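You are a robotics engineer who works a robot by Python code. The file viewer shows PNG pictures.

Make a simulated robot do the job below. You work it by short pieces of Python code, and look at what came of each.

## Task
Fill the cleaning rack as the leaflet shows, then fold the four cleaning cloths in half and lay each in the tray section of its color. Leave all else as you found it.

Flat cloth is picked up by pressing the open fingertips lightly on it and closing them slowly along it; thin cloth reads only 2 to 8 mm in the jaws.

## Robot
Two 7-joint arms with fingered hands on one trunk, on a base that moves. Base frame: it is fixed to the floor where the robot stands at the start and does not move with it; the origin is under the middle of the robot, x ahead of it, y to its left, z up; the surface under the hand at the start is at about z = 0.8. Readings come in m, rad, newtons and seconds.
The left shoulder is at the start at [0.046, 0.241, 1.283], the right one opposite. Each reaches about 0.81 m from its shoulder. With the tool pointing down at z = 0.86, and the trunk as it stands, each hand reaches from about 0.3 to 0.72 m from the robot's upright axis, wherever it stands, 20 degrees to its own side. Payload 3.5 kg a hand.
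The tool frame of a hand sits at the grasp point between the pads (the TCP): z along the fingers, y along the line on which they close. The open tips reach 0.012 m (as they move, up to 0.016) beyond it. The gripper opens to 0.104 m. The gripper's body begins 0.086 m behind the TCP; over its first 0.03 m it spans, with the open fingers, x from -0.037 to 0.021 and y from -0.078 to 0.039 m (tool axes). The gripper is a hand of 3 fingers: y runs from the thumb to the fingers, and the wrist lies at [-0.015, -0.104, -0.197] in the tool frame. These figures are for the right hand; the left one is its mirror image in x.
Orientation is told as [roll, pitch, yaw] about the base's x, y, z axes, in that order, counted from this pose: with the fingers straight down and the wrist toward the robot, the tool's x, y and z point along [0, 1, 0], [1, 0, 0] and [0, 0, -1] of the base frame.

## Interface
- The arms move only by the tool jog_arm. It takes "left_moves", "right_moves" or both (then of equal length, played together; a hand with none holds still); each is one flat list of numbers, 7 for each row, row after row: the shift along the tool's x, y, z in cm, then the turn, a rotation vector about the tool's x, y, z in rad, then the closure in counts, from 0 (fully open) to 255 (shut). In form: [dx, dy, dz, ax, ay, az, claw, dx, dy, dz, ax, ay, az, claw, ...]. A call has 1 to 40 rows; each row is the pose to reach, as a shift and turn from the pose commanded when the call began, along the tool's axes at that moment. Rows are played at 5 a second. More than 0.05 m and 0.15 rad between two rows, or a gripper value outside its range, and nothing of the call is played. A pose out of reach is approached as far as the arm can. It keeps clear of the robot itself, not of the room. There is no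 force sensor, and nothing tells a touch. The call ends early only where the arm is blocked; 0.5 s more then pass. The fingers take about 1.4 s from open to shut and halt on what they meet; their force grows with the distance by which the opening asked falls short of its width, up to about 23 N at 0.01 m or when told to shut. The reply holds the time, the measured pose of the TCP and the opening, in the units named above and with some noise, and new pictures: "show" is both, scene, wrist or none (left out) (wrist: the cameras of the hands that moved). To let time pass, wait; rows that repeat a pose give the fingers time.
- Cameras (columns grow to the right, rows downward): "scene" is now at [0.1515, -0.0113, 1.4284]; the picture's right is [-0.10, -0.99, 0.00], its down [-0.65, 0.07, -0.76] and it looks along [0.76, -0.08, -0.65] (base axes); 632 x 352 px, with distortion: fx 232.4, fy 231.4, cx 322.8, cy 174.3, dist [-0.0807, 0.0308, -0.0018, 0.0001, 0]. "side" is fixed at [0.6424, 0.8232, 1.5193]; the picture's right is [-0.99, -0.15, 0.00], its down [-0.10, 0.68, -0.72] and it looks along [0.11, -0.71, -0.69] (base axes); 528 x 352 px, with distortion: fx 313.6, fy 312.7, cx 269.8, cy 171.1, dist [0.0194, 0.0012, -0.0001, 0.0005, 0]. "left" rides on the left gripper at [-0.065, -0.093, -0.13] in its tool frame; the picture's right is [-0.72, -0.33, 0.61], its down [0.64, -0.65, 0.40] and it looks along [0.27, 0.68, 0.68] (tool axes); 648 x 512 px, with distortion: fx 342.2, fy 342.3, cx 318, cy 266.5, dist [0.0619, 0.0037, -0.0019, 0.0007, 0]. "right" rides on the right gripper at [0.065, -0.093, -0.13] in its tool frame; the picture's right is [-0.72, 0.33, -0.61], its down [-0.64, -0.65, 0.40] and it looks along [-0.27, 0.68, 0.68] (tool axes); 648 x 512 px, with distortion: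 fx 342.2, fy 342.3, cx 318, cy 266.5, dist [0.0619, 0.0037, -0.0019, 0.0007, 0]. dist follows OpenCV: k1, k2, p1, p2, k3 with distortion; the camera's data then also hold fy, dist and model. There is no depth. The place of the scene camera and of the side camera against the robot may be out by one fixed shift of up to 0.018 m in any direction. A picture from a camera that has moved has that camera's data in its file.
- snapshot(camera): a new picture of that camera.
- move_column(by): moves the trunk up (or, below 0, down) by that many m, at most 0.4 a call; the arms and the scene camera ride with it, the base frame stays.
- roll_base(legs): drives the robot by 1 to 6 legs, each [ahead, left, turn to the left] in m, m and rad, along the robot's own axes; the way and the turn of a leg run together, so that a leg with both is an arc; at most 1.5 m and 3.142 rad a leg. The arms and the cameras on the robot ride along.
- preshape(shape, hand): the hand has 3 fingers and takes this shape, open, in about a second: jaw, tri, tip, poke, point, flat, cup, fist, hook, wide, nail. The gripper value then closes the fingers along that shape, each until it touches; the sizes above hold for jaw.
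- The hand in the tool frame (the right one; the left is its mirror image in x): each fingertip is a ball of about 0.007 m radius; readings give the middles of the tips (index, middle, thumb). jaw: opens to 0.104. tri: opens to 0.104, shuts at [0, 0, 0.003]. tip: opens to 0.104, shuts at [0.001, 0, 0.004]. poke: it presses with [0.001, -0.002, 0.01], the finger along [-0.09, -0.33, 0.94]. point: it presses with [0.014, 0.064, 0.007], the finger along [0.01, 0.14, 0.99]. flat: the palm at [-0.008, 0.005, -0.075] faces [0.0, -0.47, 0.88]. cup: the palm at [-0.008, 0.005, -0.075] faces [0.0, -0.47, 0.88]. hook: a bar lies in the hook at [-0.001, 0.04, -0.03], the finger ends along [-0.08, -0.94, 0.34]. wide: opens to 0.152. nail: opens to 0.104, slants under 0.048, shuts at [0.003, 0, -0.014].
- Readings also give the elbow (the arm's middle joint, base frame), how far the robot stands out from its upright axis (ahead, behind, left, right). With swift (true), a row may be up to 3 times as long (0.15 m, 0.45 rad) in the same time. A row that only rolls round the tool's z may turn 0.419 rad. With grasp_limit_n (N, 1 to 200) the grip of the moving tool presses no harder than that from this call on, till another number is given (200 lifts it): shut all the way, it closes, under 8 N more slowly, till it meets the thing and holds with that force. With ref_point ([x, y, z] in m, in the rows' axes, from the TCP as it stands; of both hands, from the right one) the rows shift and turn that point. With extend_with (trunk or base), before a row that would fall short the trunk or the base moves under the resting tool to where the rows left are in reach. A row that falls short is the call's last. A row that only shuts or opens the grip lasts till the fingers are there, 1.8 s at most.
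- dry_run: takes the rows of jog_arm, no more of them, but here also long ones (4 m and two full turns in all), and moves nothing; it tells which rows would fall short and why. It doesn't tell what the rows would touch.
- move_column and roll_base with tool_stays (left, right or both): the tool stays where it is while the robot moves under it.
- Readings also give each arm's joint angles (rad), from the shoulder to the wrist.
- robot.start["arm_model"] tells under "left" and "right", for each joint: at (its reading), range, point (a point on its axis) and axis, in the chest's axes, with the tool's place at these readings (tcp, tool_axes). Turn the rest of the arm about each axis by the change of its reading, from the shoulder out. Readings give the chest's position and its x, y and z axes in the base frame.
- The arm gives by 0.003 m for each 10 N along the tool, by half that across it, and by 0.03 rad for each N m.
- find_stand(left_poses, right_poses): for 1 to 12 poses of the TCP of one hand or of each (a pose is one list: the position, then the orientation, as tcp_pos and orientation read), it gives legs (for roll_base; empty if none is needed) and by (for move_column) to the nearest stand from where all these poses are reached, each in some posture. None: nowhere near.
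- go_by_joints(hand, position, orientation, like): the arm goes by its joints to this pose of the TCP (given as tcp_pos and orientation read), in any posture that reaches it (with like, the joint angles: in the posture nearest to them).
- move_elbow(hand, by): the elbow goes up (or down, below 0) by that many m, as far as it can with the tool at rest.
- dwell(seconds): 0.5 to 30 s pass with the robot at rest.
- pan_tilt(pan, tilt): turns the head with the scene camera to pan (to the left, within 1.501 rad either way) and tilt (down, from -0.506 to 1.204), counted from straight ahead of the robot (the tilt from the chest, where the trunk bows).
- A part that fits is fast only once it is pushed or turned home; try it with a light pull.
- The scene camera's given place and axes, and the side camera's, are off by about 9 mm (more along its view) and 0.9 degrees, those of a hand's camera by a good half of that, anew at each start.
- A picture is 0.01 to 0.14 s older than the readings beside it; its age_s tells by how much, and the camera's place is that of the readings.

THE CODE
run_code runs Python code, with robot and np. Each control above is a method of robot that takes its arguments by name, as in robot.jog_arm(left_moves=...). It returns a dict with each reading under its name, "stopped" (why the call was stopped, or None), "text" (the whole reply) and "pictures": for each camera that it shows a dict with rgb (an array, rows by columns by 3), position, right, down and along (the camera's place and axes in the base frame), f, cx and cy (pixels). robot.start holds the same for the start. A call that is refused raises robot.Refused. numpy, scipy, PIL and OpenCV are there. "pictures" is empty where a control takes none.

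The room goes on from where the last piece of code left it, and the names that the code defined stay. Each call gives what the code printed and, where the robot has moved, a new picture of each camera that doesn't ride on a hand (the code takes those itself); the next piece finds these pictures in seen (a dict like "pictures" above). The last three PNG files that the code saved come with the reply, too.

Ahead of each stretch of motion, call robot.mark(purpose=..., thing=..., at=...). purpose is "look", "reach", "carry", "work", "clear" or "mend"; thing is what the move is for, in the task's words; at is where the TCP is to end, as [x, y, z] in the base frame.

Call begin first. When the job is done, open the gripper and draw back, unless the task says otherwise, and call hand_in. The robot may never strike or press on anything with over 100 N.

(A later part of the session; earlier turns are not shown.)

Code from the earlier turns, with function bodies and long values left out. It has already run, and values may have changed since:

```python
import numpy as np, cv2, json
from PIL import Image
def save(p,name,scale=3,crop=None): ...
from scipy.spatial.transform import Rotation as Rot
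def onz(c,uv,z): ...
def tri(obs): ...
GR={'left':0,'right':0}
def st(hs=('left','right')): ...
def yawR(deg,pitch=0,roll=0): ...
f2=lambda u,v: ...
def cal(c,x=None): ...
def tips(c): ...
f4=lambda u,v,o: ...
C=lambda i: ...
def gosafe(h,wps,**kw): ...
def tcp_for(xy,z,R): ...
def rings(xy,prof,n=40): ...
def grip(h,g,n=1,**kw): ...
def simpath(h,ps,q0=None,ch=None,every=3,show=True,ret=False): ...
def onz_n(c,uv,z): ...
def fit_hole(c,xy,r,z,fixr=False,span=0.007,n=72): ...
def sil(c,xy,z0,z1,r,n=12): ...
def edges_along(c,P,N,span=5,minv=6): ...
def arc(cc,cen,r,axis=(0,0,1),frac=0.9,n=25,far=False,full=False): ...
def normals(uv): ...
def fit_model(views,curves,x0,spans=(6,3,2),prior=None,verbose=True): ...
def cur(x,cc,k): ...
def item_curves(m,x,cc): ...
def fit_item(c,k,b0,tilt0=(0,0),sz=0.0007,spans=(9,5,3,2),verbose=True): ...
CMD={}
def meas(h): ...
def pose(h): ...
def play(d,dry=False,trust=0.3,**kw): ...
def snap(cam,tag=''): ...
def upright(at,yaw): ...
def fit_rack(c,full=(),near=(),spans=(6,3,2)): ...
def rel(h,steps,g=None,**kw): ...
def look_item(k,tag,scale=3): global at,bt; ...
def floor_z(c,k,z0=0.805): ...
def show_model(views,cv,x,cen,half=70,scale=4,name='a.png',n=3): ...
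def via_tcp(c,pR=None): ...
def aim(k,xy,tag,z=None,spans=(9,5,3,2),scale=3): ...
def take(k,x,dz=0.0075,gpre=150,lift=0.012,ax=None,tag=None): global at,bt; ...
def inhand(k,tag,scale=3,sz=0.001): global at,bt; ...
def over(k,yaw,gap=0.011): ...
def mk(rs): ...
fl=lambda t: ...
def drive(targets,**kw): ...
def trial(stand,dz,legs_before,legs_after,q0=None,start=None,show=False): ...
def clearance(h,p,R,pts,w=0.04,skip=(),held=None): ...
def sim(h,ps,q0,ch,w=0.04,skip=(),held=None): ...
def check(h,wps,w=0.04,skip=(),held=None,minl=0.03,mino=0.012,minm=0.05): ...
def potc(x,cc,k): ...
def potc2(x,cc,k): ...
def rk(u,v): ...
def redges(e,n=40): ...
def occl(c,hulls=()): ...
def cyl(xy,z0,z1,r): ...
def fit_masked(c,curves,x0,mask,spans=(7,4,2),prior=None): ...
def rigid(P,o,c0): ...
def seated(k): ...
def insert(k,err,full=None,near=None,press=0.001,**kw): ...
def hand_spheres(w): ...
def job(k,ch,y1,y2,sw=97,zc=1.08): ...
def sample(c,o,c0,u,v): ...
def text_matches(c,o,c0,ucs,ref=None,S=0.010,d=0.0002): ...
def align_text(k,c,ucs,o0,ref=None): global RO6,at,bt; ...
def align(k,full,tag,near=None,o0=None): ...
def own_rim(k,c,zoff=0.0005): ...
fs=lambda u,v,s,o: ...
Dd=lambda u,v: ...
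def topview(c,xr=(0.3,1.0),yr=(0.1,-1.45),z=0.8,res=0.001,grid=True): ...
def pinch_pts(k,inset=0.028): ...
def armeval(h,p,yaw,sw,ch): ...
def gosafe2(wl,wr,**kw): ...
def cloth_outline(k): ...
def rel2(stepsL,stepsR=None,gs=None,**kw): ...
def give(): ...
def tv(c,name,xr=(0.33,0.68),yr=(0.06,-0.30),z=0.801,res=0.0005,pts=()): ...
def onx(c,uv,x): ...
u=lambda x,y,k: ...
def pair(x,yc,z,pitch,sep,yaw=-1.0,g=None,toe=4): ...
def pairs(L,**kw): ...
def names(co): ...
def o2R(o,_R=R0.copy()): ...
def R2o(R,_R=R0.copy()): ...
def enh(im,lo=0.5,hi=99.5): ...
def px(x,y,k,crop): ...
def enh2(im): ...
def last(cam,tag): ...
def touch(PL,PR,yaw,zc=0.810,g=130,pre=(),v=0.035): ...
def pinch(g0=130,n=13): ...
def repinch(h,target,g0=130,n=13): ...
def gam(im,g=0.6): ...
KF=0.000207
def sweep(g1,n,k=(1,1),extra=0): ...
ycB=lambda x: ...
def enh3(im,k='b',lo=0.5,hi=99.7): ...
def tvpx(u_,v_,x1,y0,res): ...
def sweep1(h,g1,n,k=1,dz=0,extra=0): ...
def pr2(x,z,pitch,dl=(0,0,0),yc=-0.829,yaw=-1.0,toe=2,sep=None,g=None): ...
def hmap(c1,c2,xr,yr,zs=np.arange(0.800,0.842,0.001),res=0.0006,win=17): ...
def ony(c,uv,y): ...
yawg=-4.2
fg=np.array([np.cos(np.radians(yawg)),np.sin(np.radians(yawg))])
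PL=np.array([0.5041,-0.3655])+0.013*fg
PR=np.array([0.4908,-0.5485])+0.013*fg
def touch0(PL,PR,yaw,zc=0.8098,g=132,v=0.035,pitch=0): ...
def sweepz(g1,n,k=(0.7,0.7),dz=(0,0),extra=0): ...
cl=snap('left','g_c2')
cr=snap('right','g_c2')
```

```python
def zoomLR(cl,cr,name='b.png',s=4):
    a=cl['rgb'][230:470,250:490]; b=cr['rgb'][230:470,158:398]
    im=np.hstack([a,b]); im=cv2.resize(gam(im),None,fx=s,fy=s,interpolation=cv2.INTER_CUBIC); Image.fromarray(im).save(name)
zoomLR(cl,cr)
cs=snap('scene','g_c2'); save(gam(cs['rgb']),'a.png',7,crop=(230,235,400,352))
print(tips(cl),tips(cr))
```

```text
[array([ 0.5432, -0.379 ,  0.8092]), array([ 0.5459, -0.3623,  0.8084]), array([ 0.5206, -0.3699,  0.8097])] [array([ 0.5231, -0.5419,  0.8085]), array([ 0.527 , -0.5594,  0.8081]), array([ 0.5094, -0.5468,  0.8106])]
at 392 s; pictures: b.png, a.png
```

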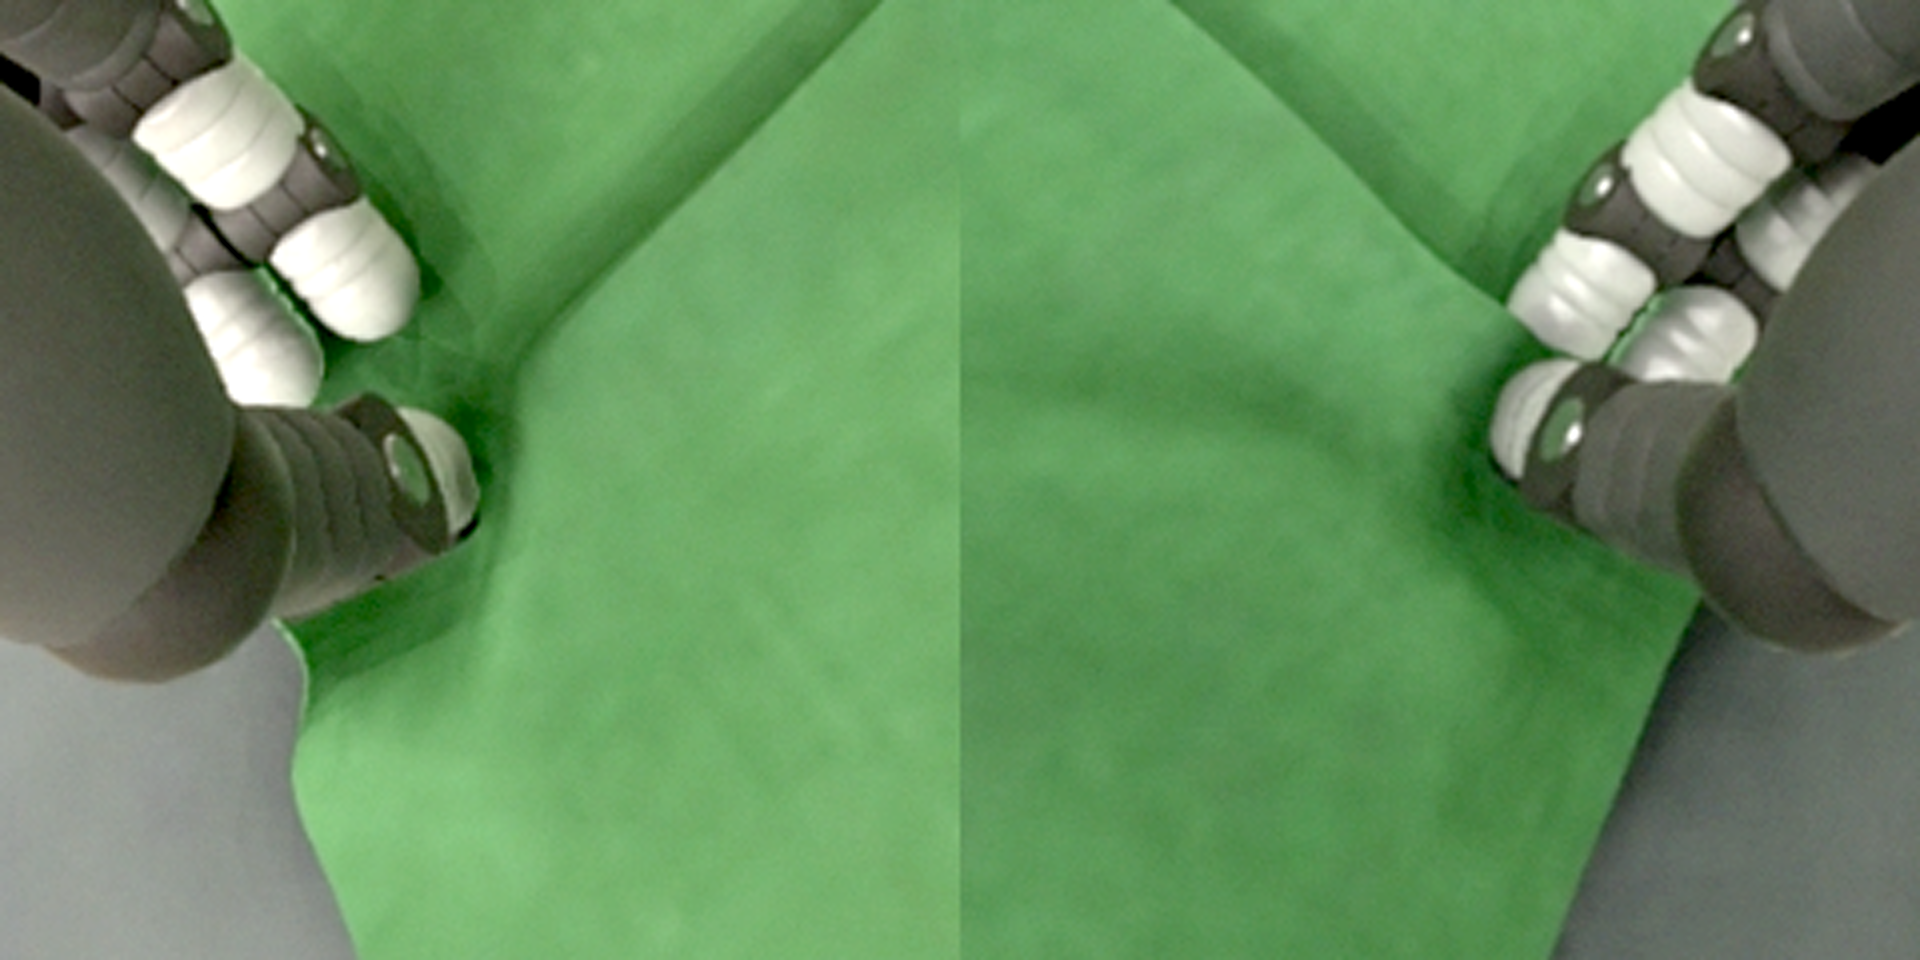

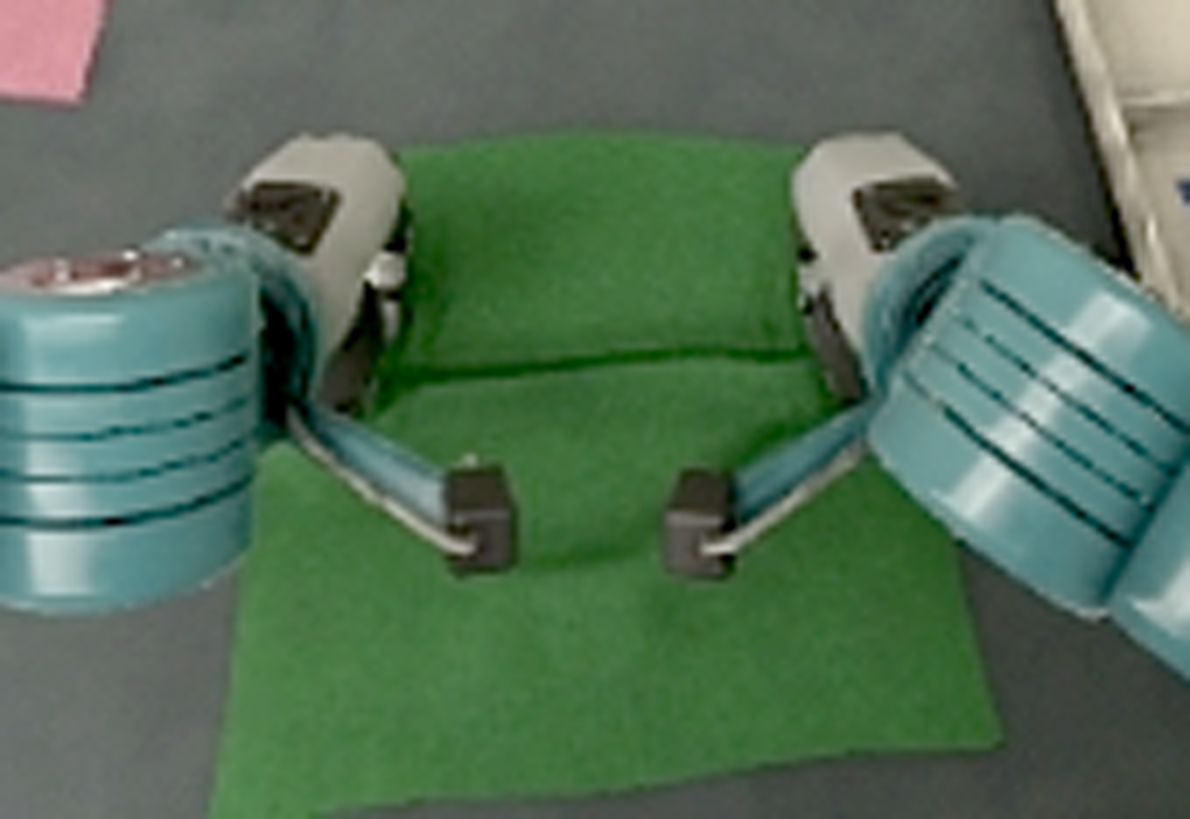

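```python
robot.mark(purpose='mend',thing='green cloth',at=[0.518,-0.367,0.835])
pL,RL_=pose('left'); pR,RR_=pose('right')
fl=RL_[:,1].copy(); fr=RR_[:,1].copy()
rowsL=[(pL+[0,0,0.006],RL_,222),(pL+[0,0,0.014],RL_,218),(pL+[0,0,0.021]-fl*0.001,RL_,200),(pL+[0,0,0.025]-fl*0.003,RL_,180),(pL+[0,0,0.027]-fl*0.006,RL_,160),(pL+[0,0,0.028]-fl*0.009,RL_,142),(pL+[0,0,0.028]-fl*0.011,RL_,132),(pL+[0,0,0.028]-fl*0.012,RL_,132),(pL+[0,0,0.028]-fl*0.012,RL_,132)]
sh=lambda g: fr*0.7*KF*(min(g,250)-222)
rowsR=[(pR+sh(g),RR_,g) for g in (231,240,249,255,255)]+[(pR+sh(255)+[0,0,z],RR_,255) for z in (0.003,0.008,0.013,0.016)]
play({'left':rowsL,'right':rowsR},trust=0); give()
cl=snap('left','g_c3'); cr=snap('right','g_c3')
Image.fromarray(gam(np.hstack([cl['rgb'],cr['rgb']]))).save('a.png'); zoomLR(cl,cr)
```

```text
left cmd [ 0.5181 -0.3666  0.8372] meas [ 0.5194 -0.3683  0.8389] give mm [ 1.3 -1.7  1.7] ori [0.003, -0.002, -0.141] w 0.0487 [[-0.0058, 0.0319, 0.0043], [0.0114, 0.032, 0.0032], [0.0011, -0.0324, 0.0031]]
right cmd [ 0.5209 -0.5495  0.8252] meas [ 0.5218 -0.5498  0.8259] give mm [ 0.9 -0.3  0.7] ori [0.003, 0.002, 0.0] w 0.0 [[0.0077, 0.0028, 0.0031], [-0.0102, 0.0061, 0.0029], [-0.0028, -0.0046, 0.0012]]
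at 394 s; pictures: scene, side, a.png, b.png
```

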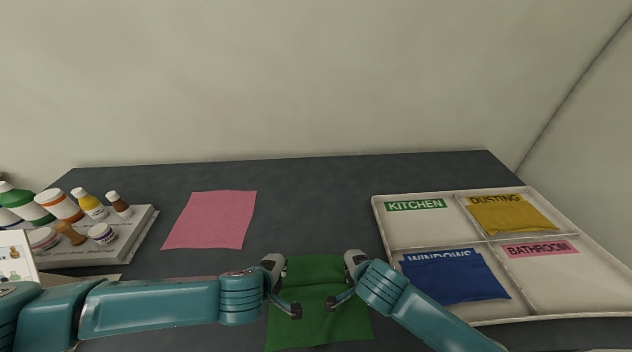

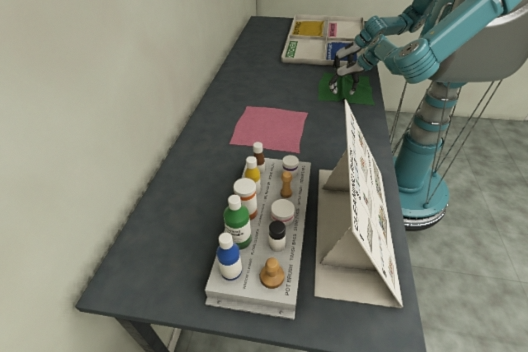

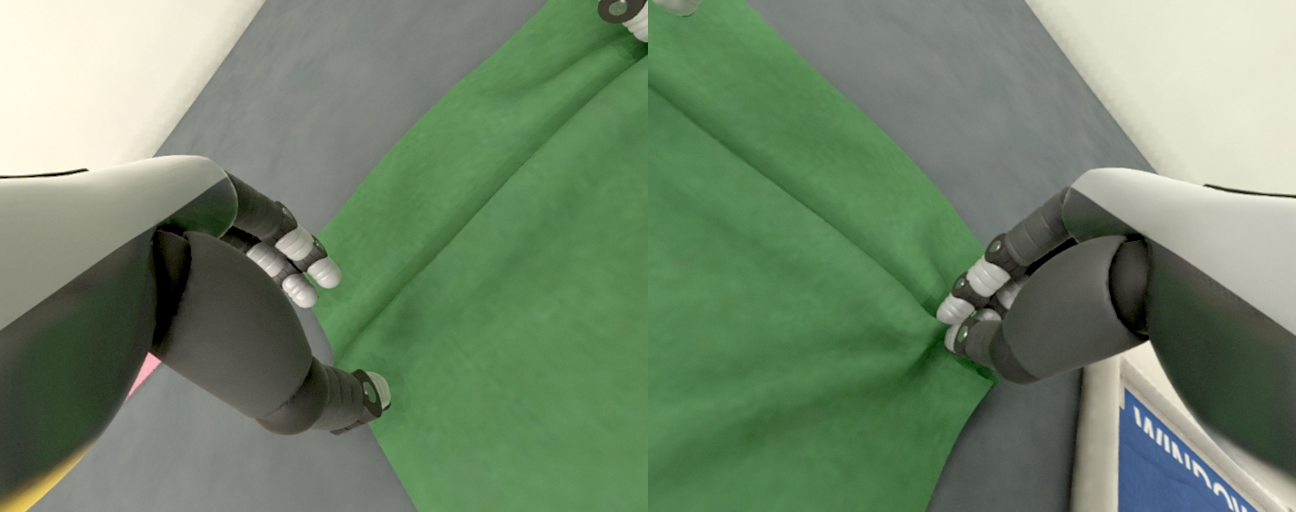

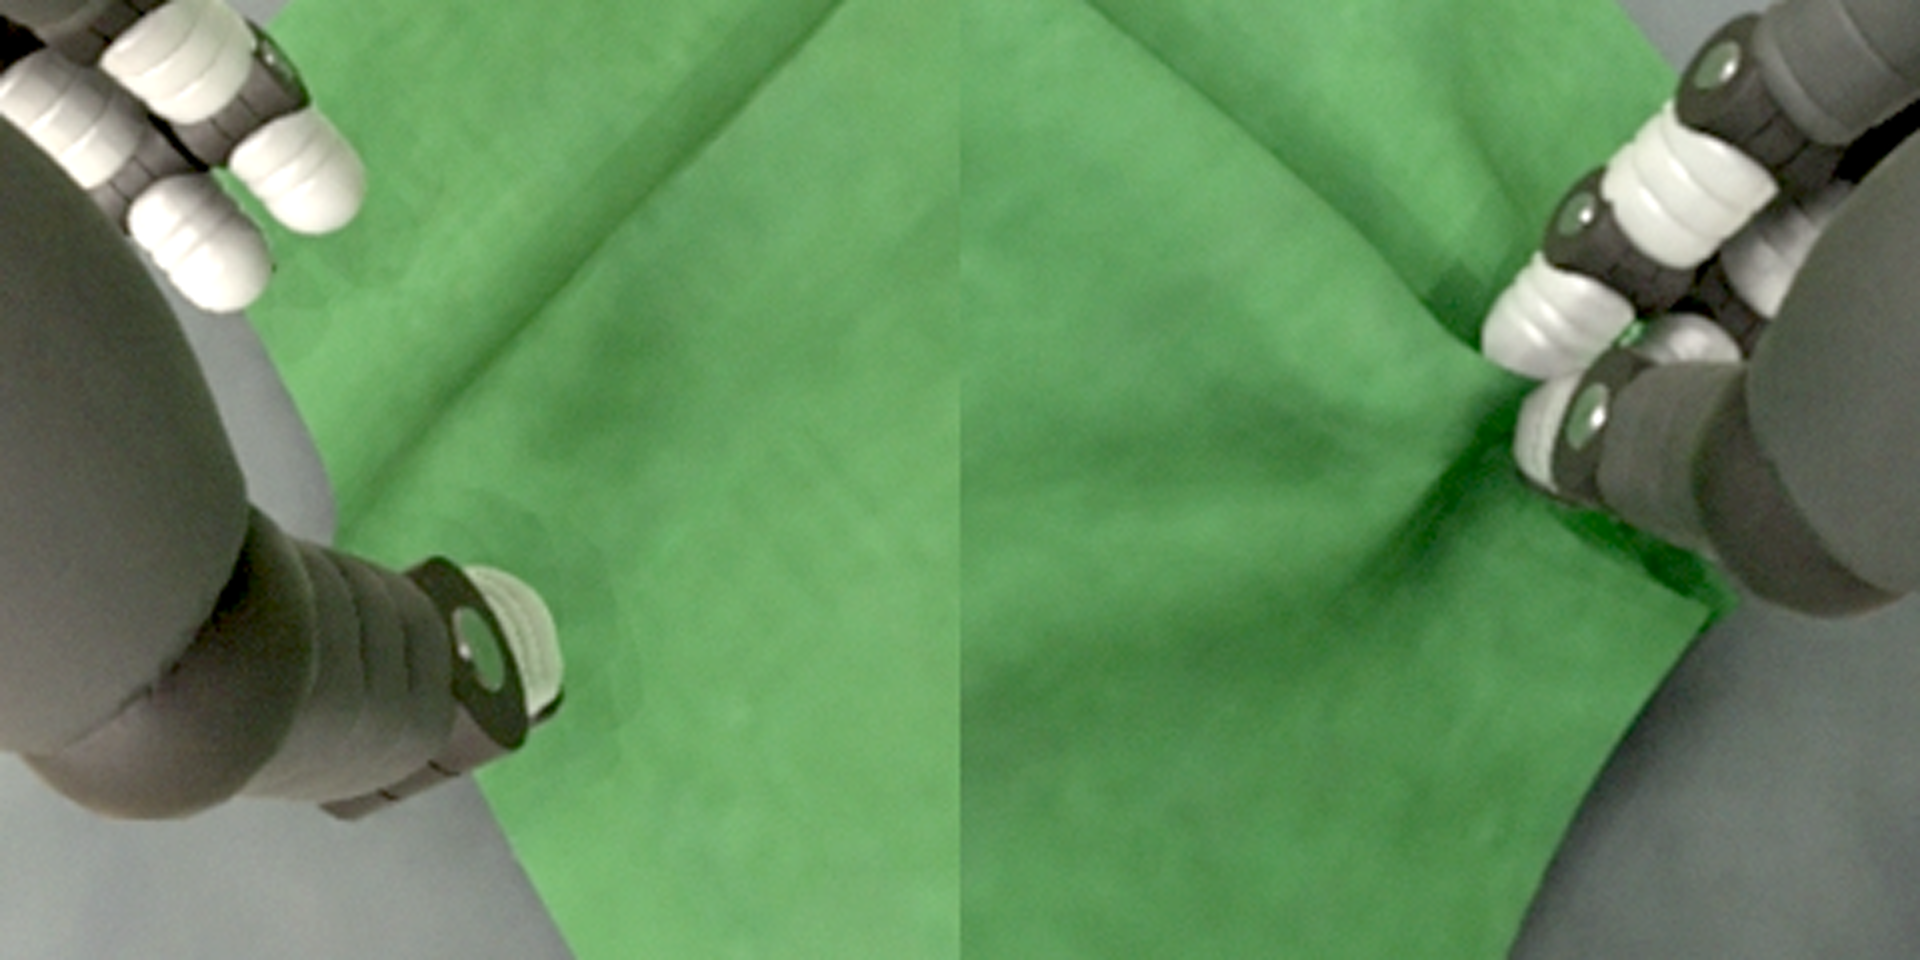

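```python
cs=snap('scene','g_c3'); cd=snap('side','g_c3')
ims=[]
for c in (cl,cr,cs):
    ims.append(gam(tv(c,None,xr=(0.35,0.68),yr=(-0.30,-0.62),z=0.803,res=0.0005,pts=[t for t in tips(cl)+tips(cr)])))
Image.fromarray(np.hstack(ims)).save('a.png')
for uv in [(335,362),(400,292),(470,218),(540,150),(640,62)]:
    print(uv,[onz(cl,uv,z).round(4) for z in (0.805,0.815,0.825)])
for uv in [(0,80),(100,160),(200,240),(280,315)]:
    print(uv,[onz(cr,uv,z).round(4) for z in (0.805,0.815,0.825)])
```

```text
(335, 362) [array([ 0.5245, -0.3513,  0.805 ]), array([ 0.5179, -0.3554,  0.815 ]), array([ 0.5113, -0.3596,  0.825 ])]
(400, 292) [array([ 0.5265, -0.4062,  0.805 ]), array([ 0.5198, -0.407 ,  0.815 ]), array([ 0.513 , -0.4078,  0.825 ])]
(470, 218) [array([ 0.5283, -0.4593,  0.805 ]), array([ 0.5215, -0.4569,  0.815 ]), array([ 0.5146, -0.4544,  0.825 ])]
(540, 150) [array([ 0.5278, -0.5036,  0.805 ]), array([ 0.521 , -0.4984,  0.815 ]), array([ 0.5142, -0.4932,  0.825 ])]
(640, 62) [array([ 0.5243, -0.5525,  0.805 ]), array([ 0.5177, -0.5442,  0.815 ]), array([ 0.5111, -0.536 ,  0.825 ])]
(0, 80) [array([ 0.538 , -0.3819,  0.805 ]), array([ 0.5307, -0.3888,  0.815 ]), array([ 0.5235, -0.3956,  0.825 ])]
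(100, 160) [array([ 0.5376, -0.4249,  0.805 ]), array([ 0.5304, -0.4289,  0.815 ]), array([ 0.5232, -0.4328,  0.825 ])]
(200, 240) [array([ 0.5376, -0.4795,  0.805 ]), array([ 0.5304, -0.4799,  0.815 ]), array([ 0.5231, -0.4802,  0.825 ])]
(280, 315) [array([ 0.5322, -0.5364,  0.805 ]), array([ 0.5254, -0.533 ,  0.815 ]), array([ 0.5185, -0.5296,  0.825 ])]
at 394 s; pictures: a.png
```

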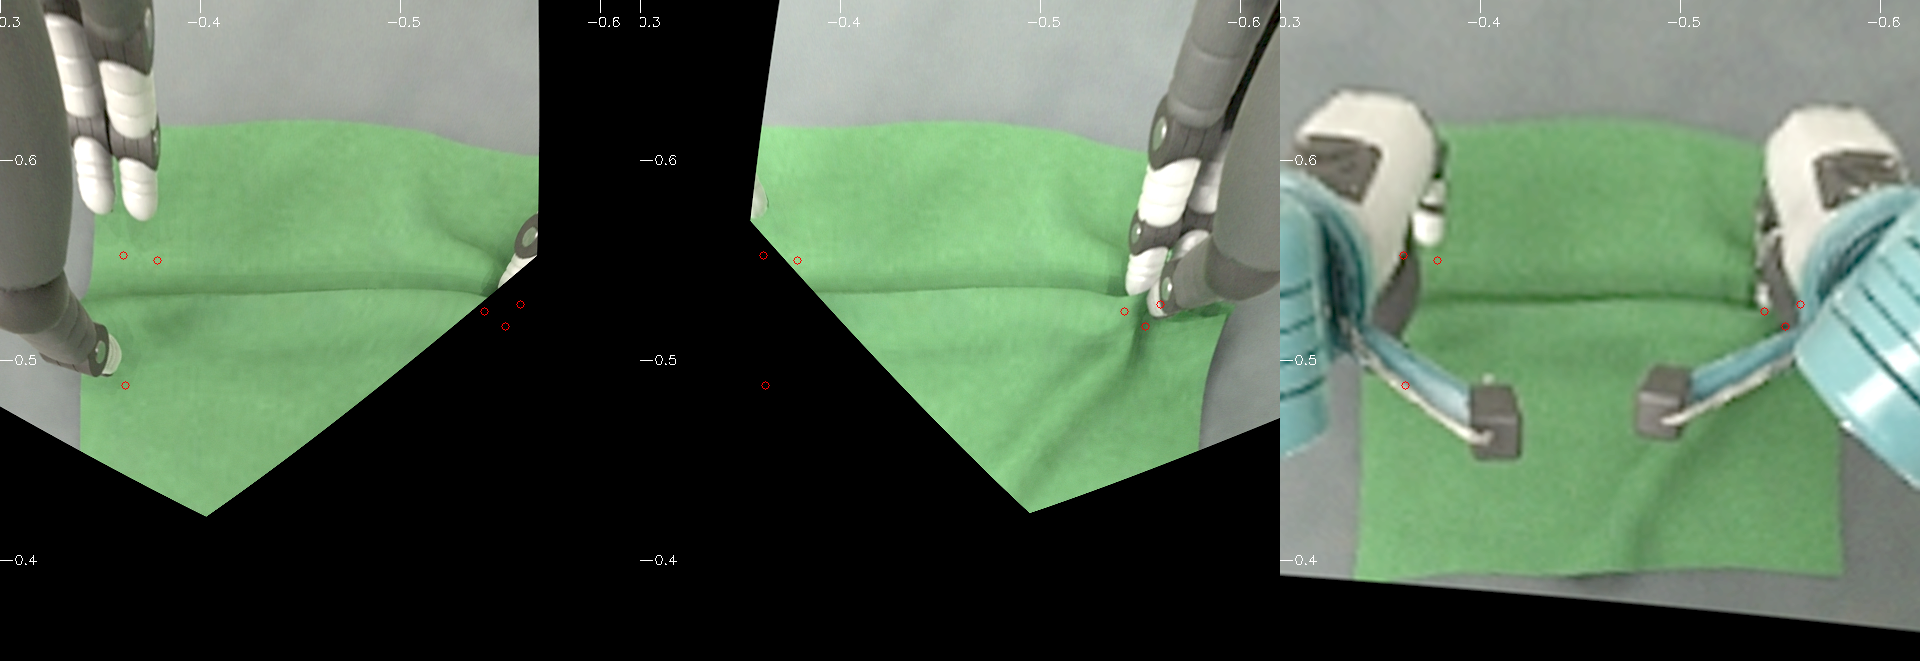

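```python
robot.mark(purpose='mend',thing='green cloth',at=[0.524,-0.376,0.809])
p,R=pose('left'); R2=yawR(-6.0,0.5); T=np.array([0.5225,-0.3745,0.8088])
Rm=R@Rot.from_rotvec(0.6*Rot.from_matrix(R.T@R2).as_rotvec()).as_matrix()
rows=[(np.r_[0.4*p[:2]+0.6*T[:2],0.831],Rm,138),(np.r_[T[:2],0.821],R2,142),(np.r_[T[:2],0.813],R2,142),(T,R2,142)]
play({'left':rows},trust=0); give(); c0=snap('left','g_rt')
sweep1('left',196,6,k=0.2); give(); c1=snap('left','g_rt2')
def zoom2(c0,c1,name='b.png',s=4,left=True):
    sl=slice(250,490) if left else slice(158,398)
    im=np.hstack([c0['rgb'][230:470,sl],c1['rgb'][230:470,sl]]); Image.fromarray(cv2.resize(gam(im),None,fx=s,fy=s,interpolation=cv2.INTER_CUBIC)).save(name)
zoom2(c0,c1); print(tips(c0),tips(c1))
```

```text
left cmd [ 0.5225 -0.3745  0.8088] meas [ 0.5236 -0.376   0.8121] give mm [ 1.1 -1.5  3.3] ori [0.001, 0.005, -0.102] w 0.0465 [[-0.0059, 0.0287, 0.0039], [0.0114, 0.0301, 0.0023], [-0.0003, -0.0311, 0.0024]]
right cmd [ 0.5209 -0.5495  0.8252] meas [ 0.5213 -0.5496  0.8264] give mm [ 0.4 -0.1  1.2] ori [0.003, 0.002, 0.0] w 0.0 [[0.0065, 0.0031, 0.0032], [-0.0106, 0.0058, 0.0036], [-0.0028, -0.0046, 0.0012]]
left cmd [ 0.5247 -0.3747  0.8088] meas [ 0.5268 -0.3757  0.811 ] give mm [ 2.1 -1.   2.2] ori [0.003, 0.003, -0.102] w 0.0206 [[-0.0058, 0.0106, 0.0018], [0.0113, 0.017, 0.0027], [-0.0011, -0.0114, 0.0013]]
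right cmd [ 0.5209 -0.5495  0.8252] meas [ 0.5216 -0.5497  0.8261] give mm [ 0.7 -0.2  0.9] ori [0.003, 0.002, 0.0] w 0.0 [[0.0065, 0.0031, 0.0032], [-0.0106, 0.0058, 0.0036], [-0.0028, -0.0046, 0.0012]]
[array([ 0.5515, -0.3848,  0.8081]), array([ 0.5547, -0.3677,  0.8097]), array([ 0.4926, -0.3731,  0.8099])] [array([ 0.5367, -0.3825,  0.8092]), array([ 0.5449, -0.3662,  0.8083]), array([ 0.5153, -0.3756,  0.8097])]
at 397 s; pictures: scene, side, b.png
```

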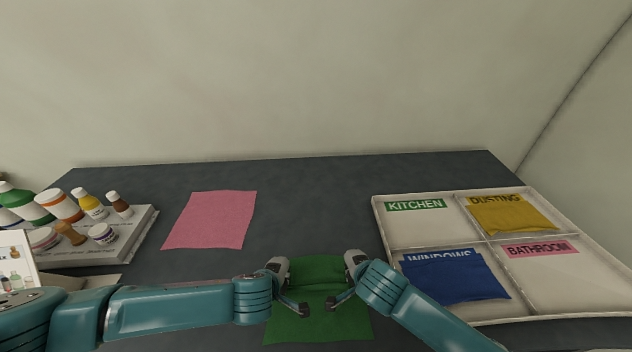

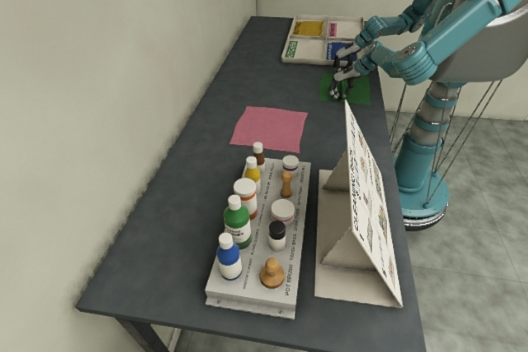

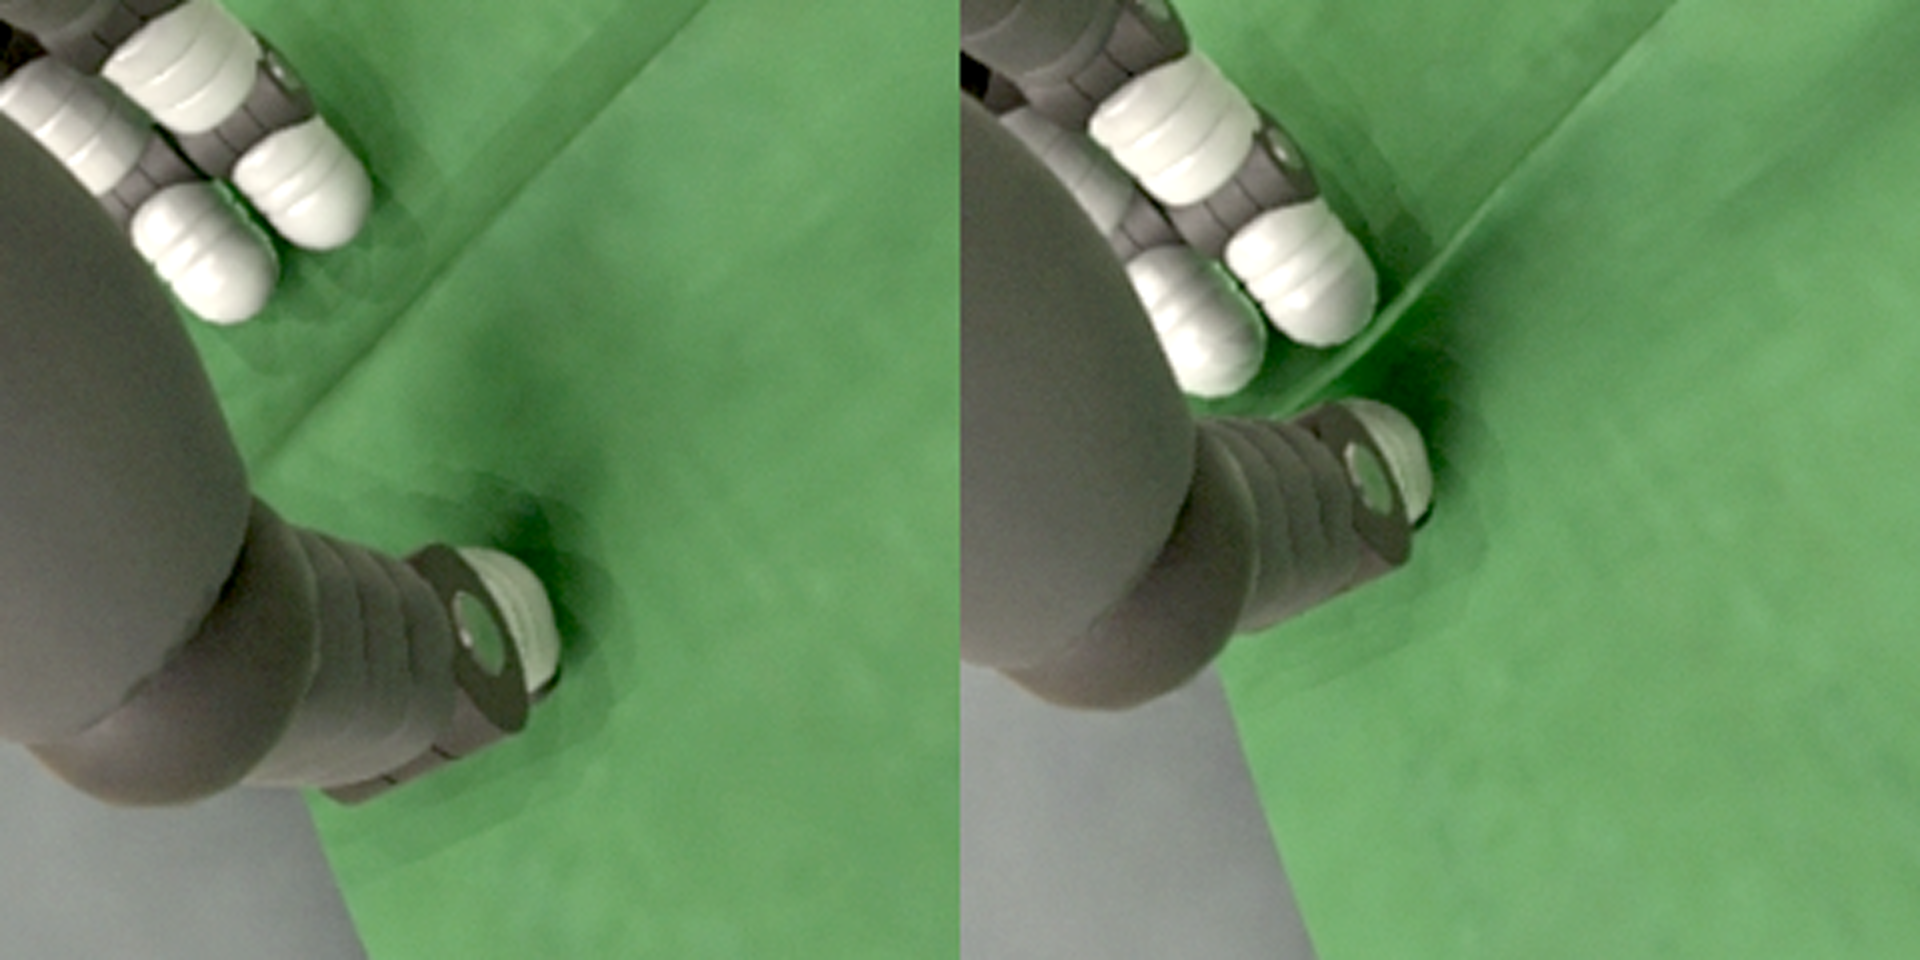

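```python
sweep1('left',255,6,k=0.2,extra=1); give()
robot.mark(purpose='work',thing='green cloth',at=[0.526,-0.374,0.86])
pL,RL_=pose('left'); pR,RR_=pose('right')
zl=[0.813,0.819,0.827,0.836,0.846,0.856,0.864]; zr=[0.826,0.828,0.832,0.838,0.847,0.856,0.864]
play({'left':[(np.r_[pL[:2],z],RL_,255) for z in zl],'right':[(np.r_[pR[:2],z],RR_,255) for z in zr]},trust=0); give()
cl=snap('left','g_l1'); cr=snap('right','g_l1')
Image.fromarray(gam(np.hstack([cl['rgb'],cr['rgb']]))).save('a.png'); zoomLR(cl,cr)
```

```text
left cmd [ 0.5269 -0.375   0.8088] meas [ 0.5288 -0.3769  0.8122] give mm [ 1.9 -1.9  3.4] ori [-0.002, 0.005, -0.108] w 0.0064 [[-0.0033, 0.009, 0.0036], [0.0116, 0.0076, 0.0011], [-0.0002, -0.0037, 0.001]]
right cmd [ 0.5209 -0.5495  0.8252] meas [ 0.5215 -0.55    0.8261] give mm [ 0.6 -0.5  0.9] ori [0.003, 0.002, -0.002] w 0.0 [[0.0065, 0.0031, 0.0032], [-0.0106, 0.0058, 0.0036], [-0.0028, -0.0046, 0.0012]]
left cmd [ 0.5269 -0.375   0.864 ] meas [ 0.5276 -0.3739  0.8642] give mm [0.7 1.1 0.2] ori [0.003, 0.007, -0.105] w 0.0061 [[-0.0005, 0.0093, 0.0029], [0.0116, 0.0076, 0.0011], [-0.0002, -0.0037, 0.001]]
right cmd [ 0.5209 -0.5495  0.864 ] meas [ 0.5215 -0.5479  0.8664] give mm [0.6 1.6 2.4] ori [0.003, 0.002, 0.0] w 0.0 [[0.0065, 0.0031, 0.0032], [-0.0106, 0.0058, 0.0036], [-0.0028, -0.0046, 0.0012]]
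at 401 s; pictures: scene, side, a.png, b.png
```

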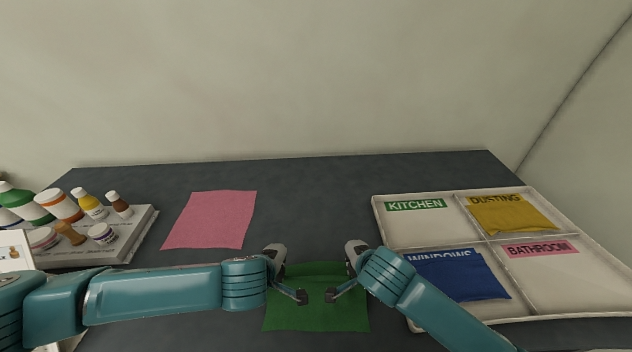

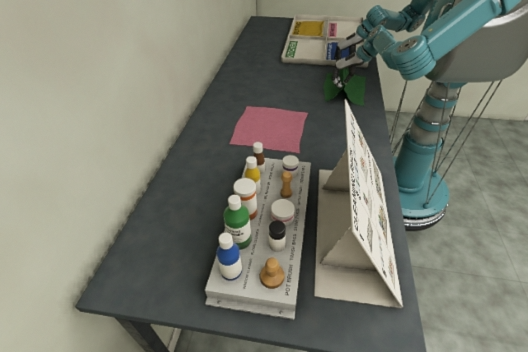

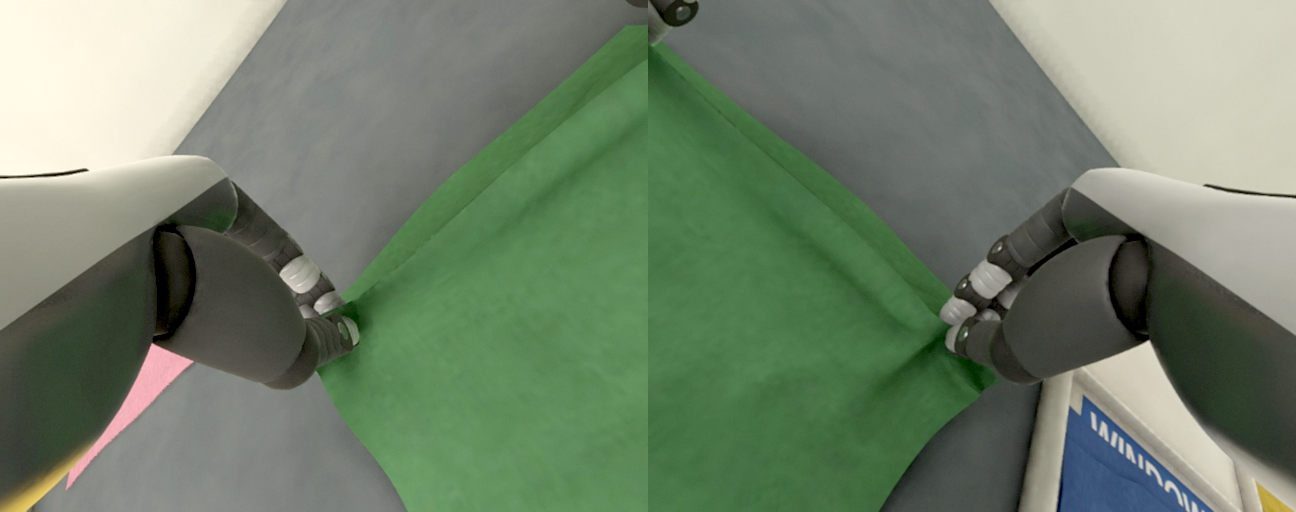

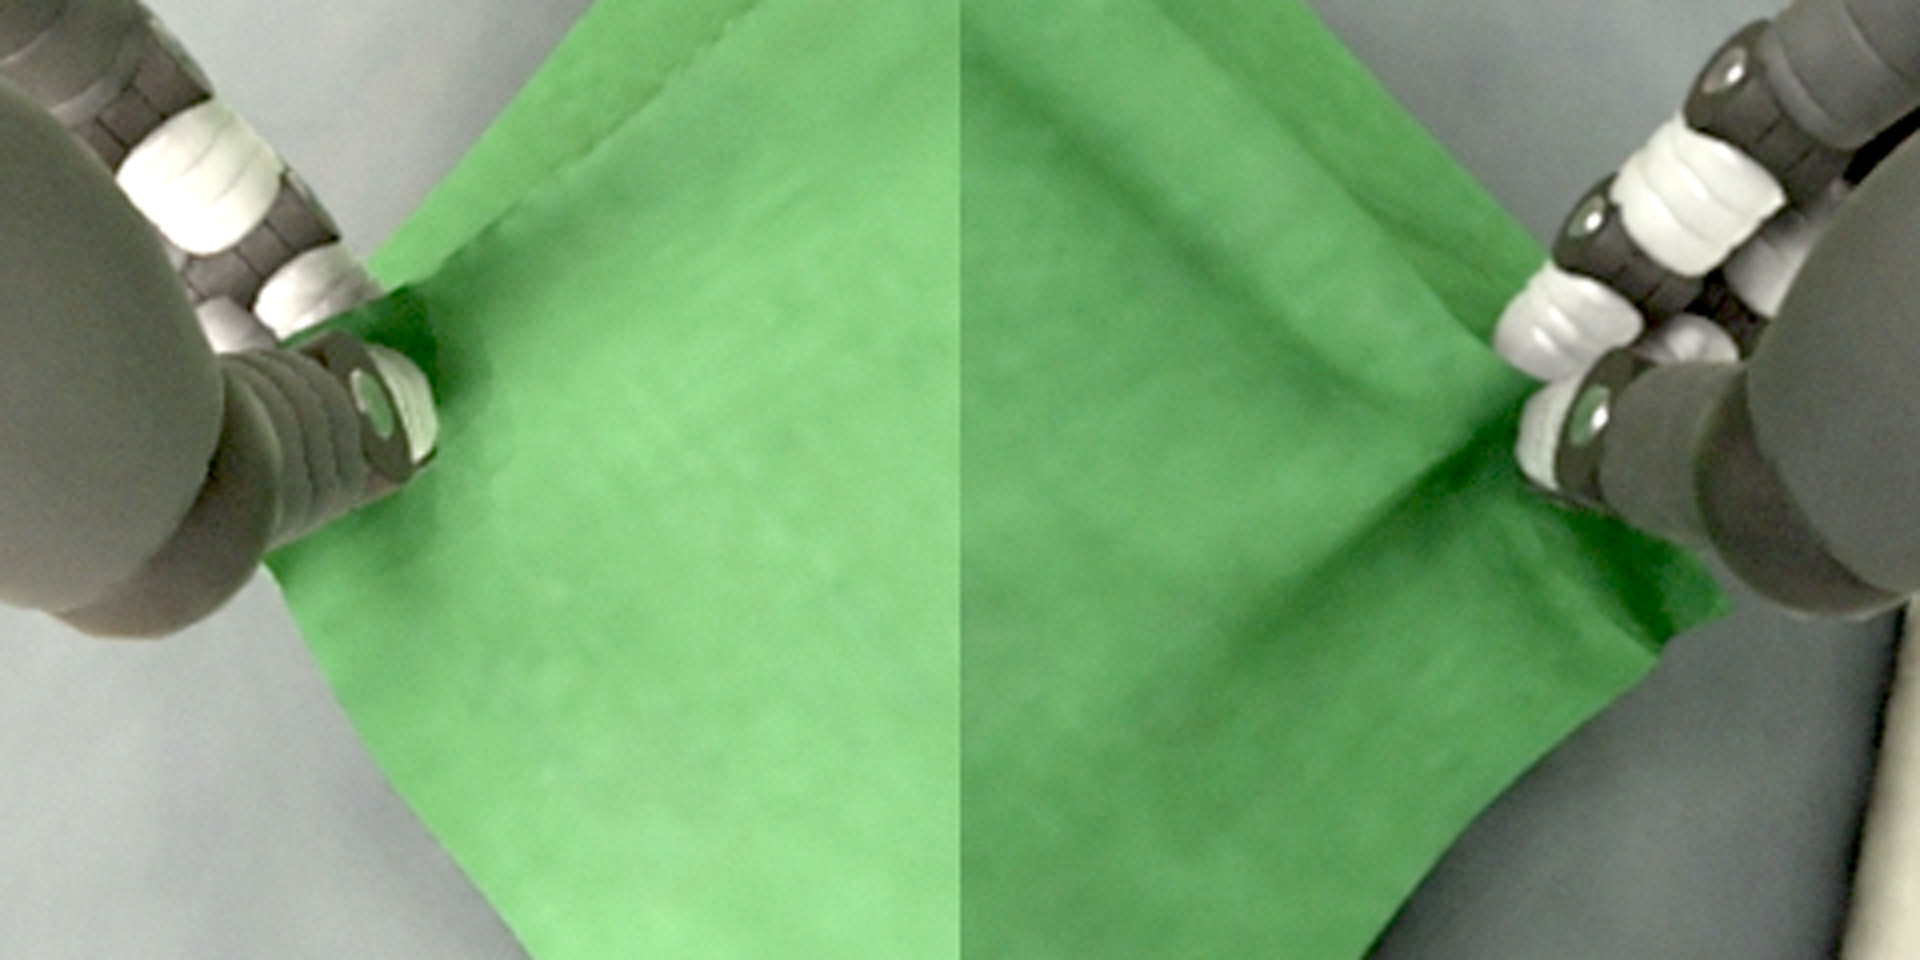

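```python
robot.mark(purpose='carry',thing='green cloth',at=[0.753,-0.37,0.99])
SEPG=0.177
w1=pair(0.524,-0.462,0.915,0,0.176,yaw=-2,g=255,toe=3)
w2=pair(0.530,-0.462,0.965,-1,SEPG,yaw=-1.8,g=255,toe=3)
w3=pair(0.60,-0.460,0.99,-5,SEPG,yaw=-1.5,g=255,toe=3)
w4=pair(0.745,-0.460,0.99,-13,SEPG,yaw=-1.5,g=255,toe=3)
gosafe2([w1[0],w2[0],w3[0],w4[0]],[w1[1],w2[1],w3[1],w4[1]],v=0.018,blend=0.03); give(); st()
cl=snap('left','g_l2'); cr=snap('right','g_l2'); cd=snap('side','g_l2'); cs=snap('scene','g_l2')
Image.fromarray(gam(np.hstack([cl['rgb'],cr['rgb']]))).save('a.png'); save(gam(cd['rgb']),'b.png',8,crop=(230,0,380,130))
```

```text
left cmd [ 0.7477 -0.3718  0.9903] meas [ 0.7487 -0.3724  0.9909] give mm [ 1.  -0.6  0.6] ori [-0.002, -0.229, -0.082] w 0.0061 [[-0.0005, 0.0093, 0.0029], [0.0116, 0.0076, 0.0011], [-0.0002, -0.0037, 0.001]]
right cmd [ 0.743  -0.5488  0.9901] meas [ 0.7439 -0.5496  0.9905] give mm [ 0.9 -0.8  0.4] ori [-0.005, -0.219, 0.023] w 0.0 [[0.0065, 0.0031, 0.0032], [-0.0106, 0.0058, 0.0036], [-0.0028, -0.0046, 0.0012]]
left [0.7487, -0.3724, 0.9909] [-0.002, -0.229, -0.082] w 0.0061 elb [0.4322, -0.1271, 1.182] q [1.295, 0.377, -1.424, 1.386, 0.471, -1.049, 1.154]
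right [0.7439, -0.5496, 0.9905] [-0.005, -0.219, 0.023] w 0.0 elb [0.3816, -0.7262, 1.082] q [0.871, 0.176, -0.707, 1.419, 0.108, -1.239, 0.665]
base [0.1084, -0.4482, -0.009] chest [0.1346, -0.4508, 1.2803] [0.9971, -0.0067, -0.0761] t 405.7
at 407 s; pictures: scene, side, a.png, b.png
```

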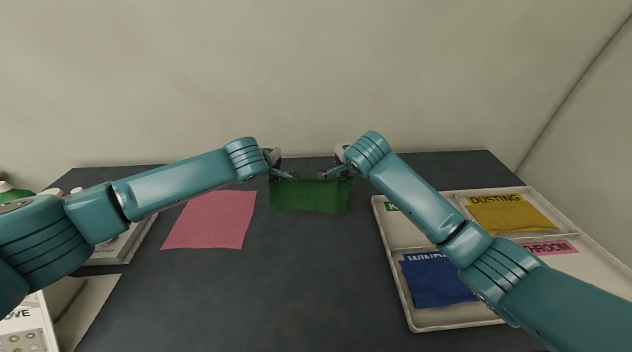

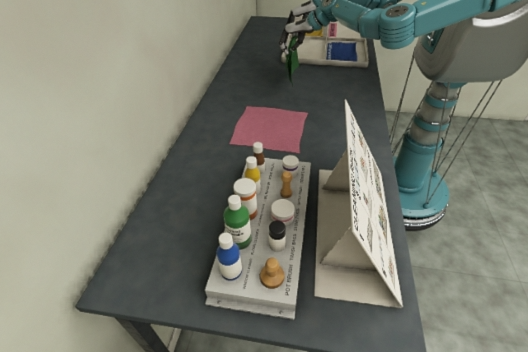

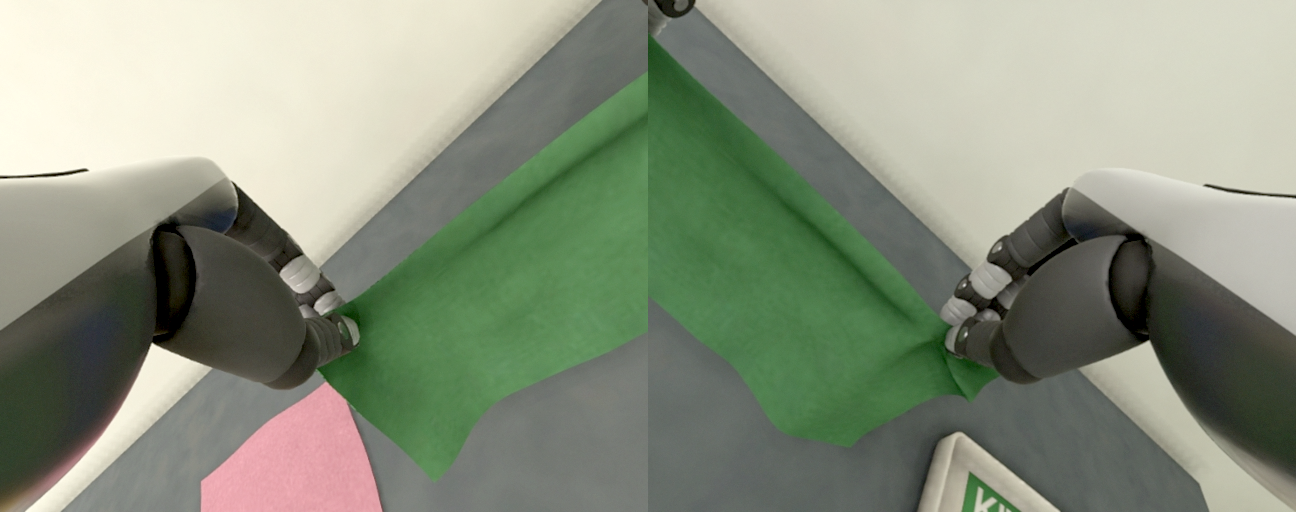

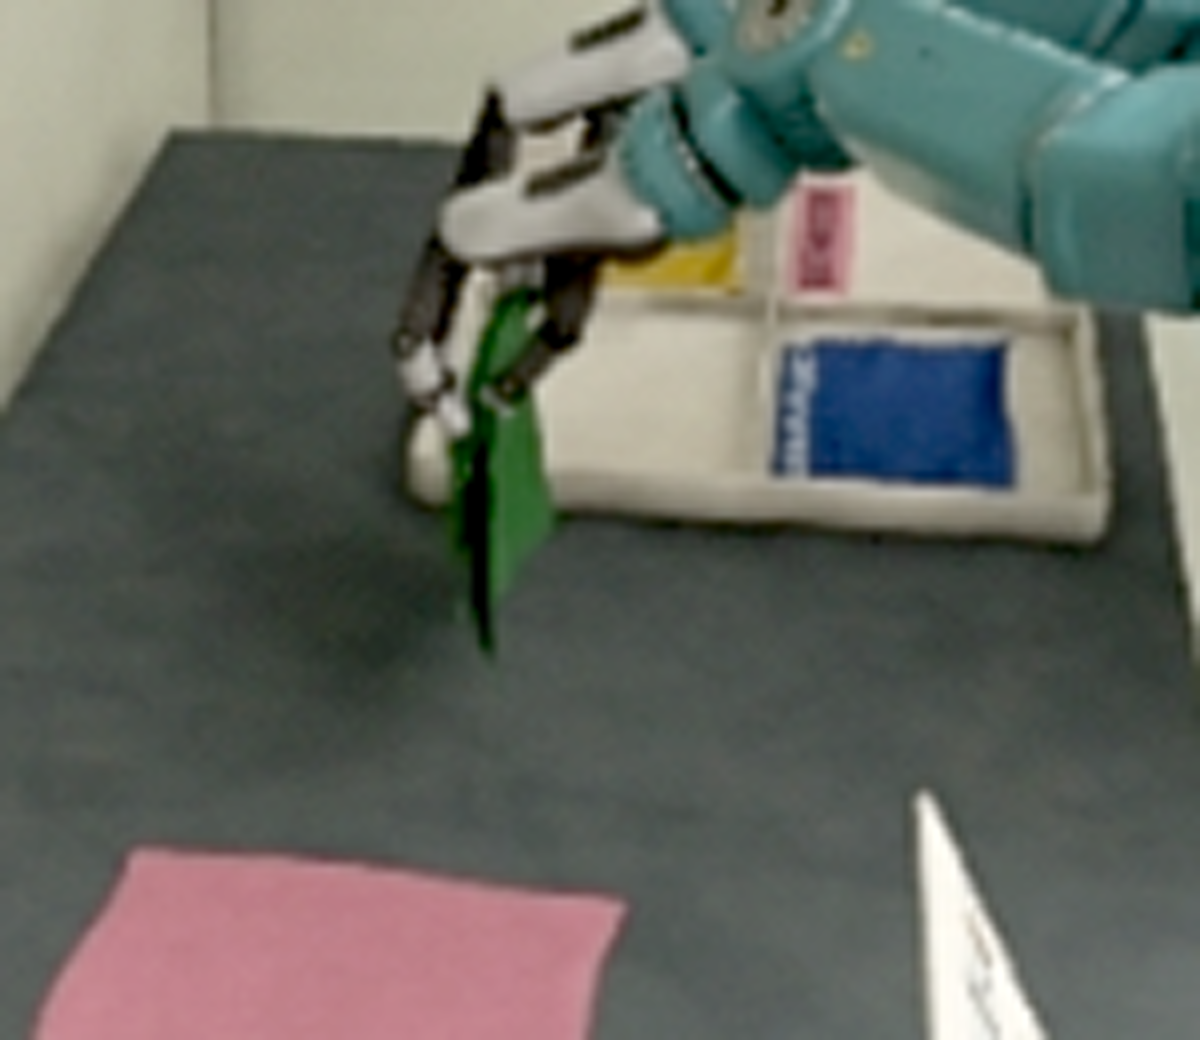

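```python
save(gam(cs['rgb']),'a.png',10,crop=(255,160,365,225))
print('NL',tri([(cal(cl),(437,482)),(cal(cd),(291.5,82.5))]))
print('NL',tri([(cal(cl),(437,482)),(cal(cs),(270,212.5))]))
print('NR',tri([(cal(cr),(204,447)),(cal(cs),(347,213))]))
print('FL',onx(cal(cd),(288.5,78),0.755), ony(cal(cd),(288.5,78),-0.343))
```

```text
NL (array([ 0.7297, -0.337 ,  0.8739]), [np.float64(0.0043490873765143516), np.float64(0.0043490873765145875)])
NL (array([ 0.7242, -0.3378,  0.8758]), [np.float64(1.640947844394371e-05), np.float64(1.6409478443894442e-05)])
NR (array([ 0.7475, -0.5801,  0.8258]), [np.float64(0.005418864658161071), np.float64(0.005418864658161364)])
FL [ 0.755  -0.4326  0.844 ] [ 0.7471 -0.343   0.8915]
at 407 s; pictures: a.png
```

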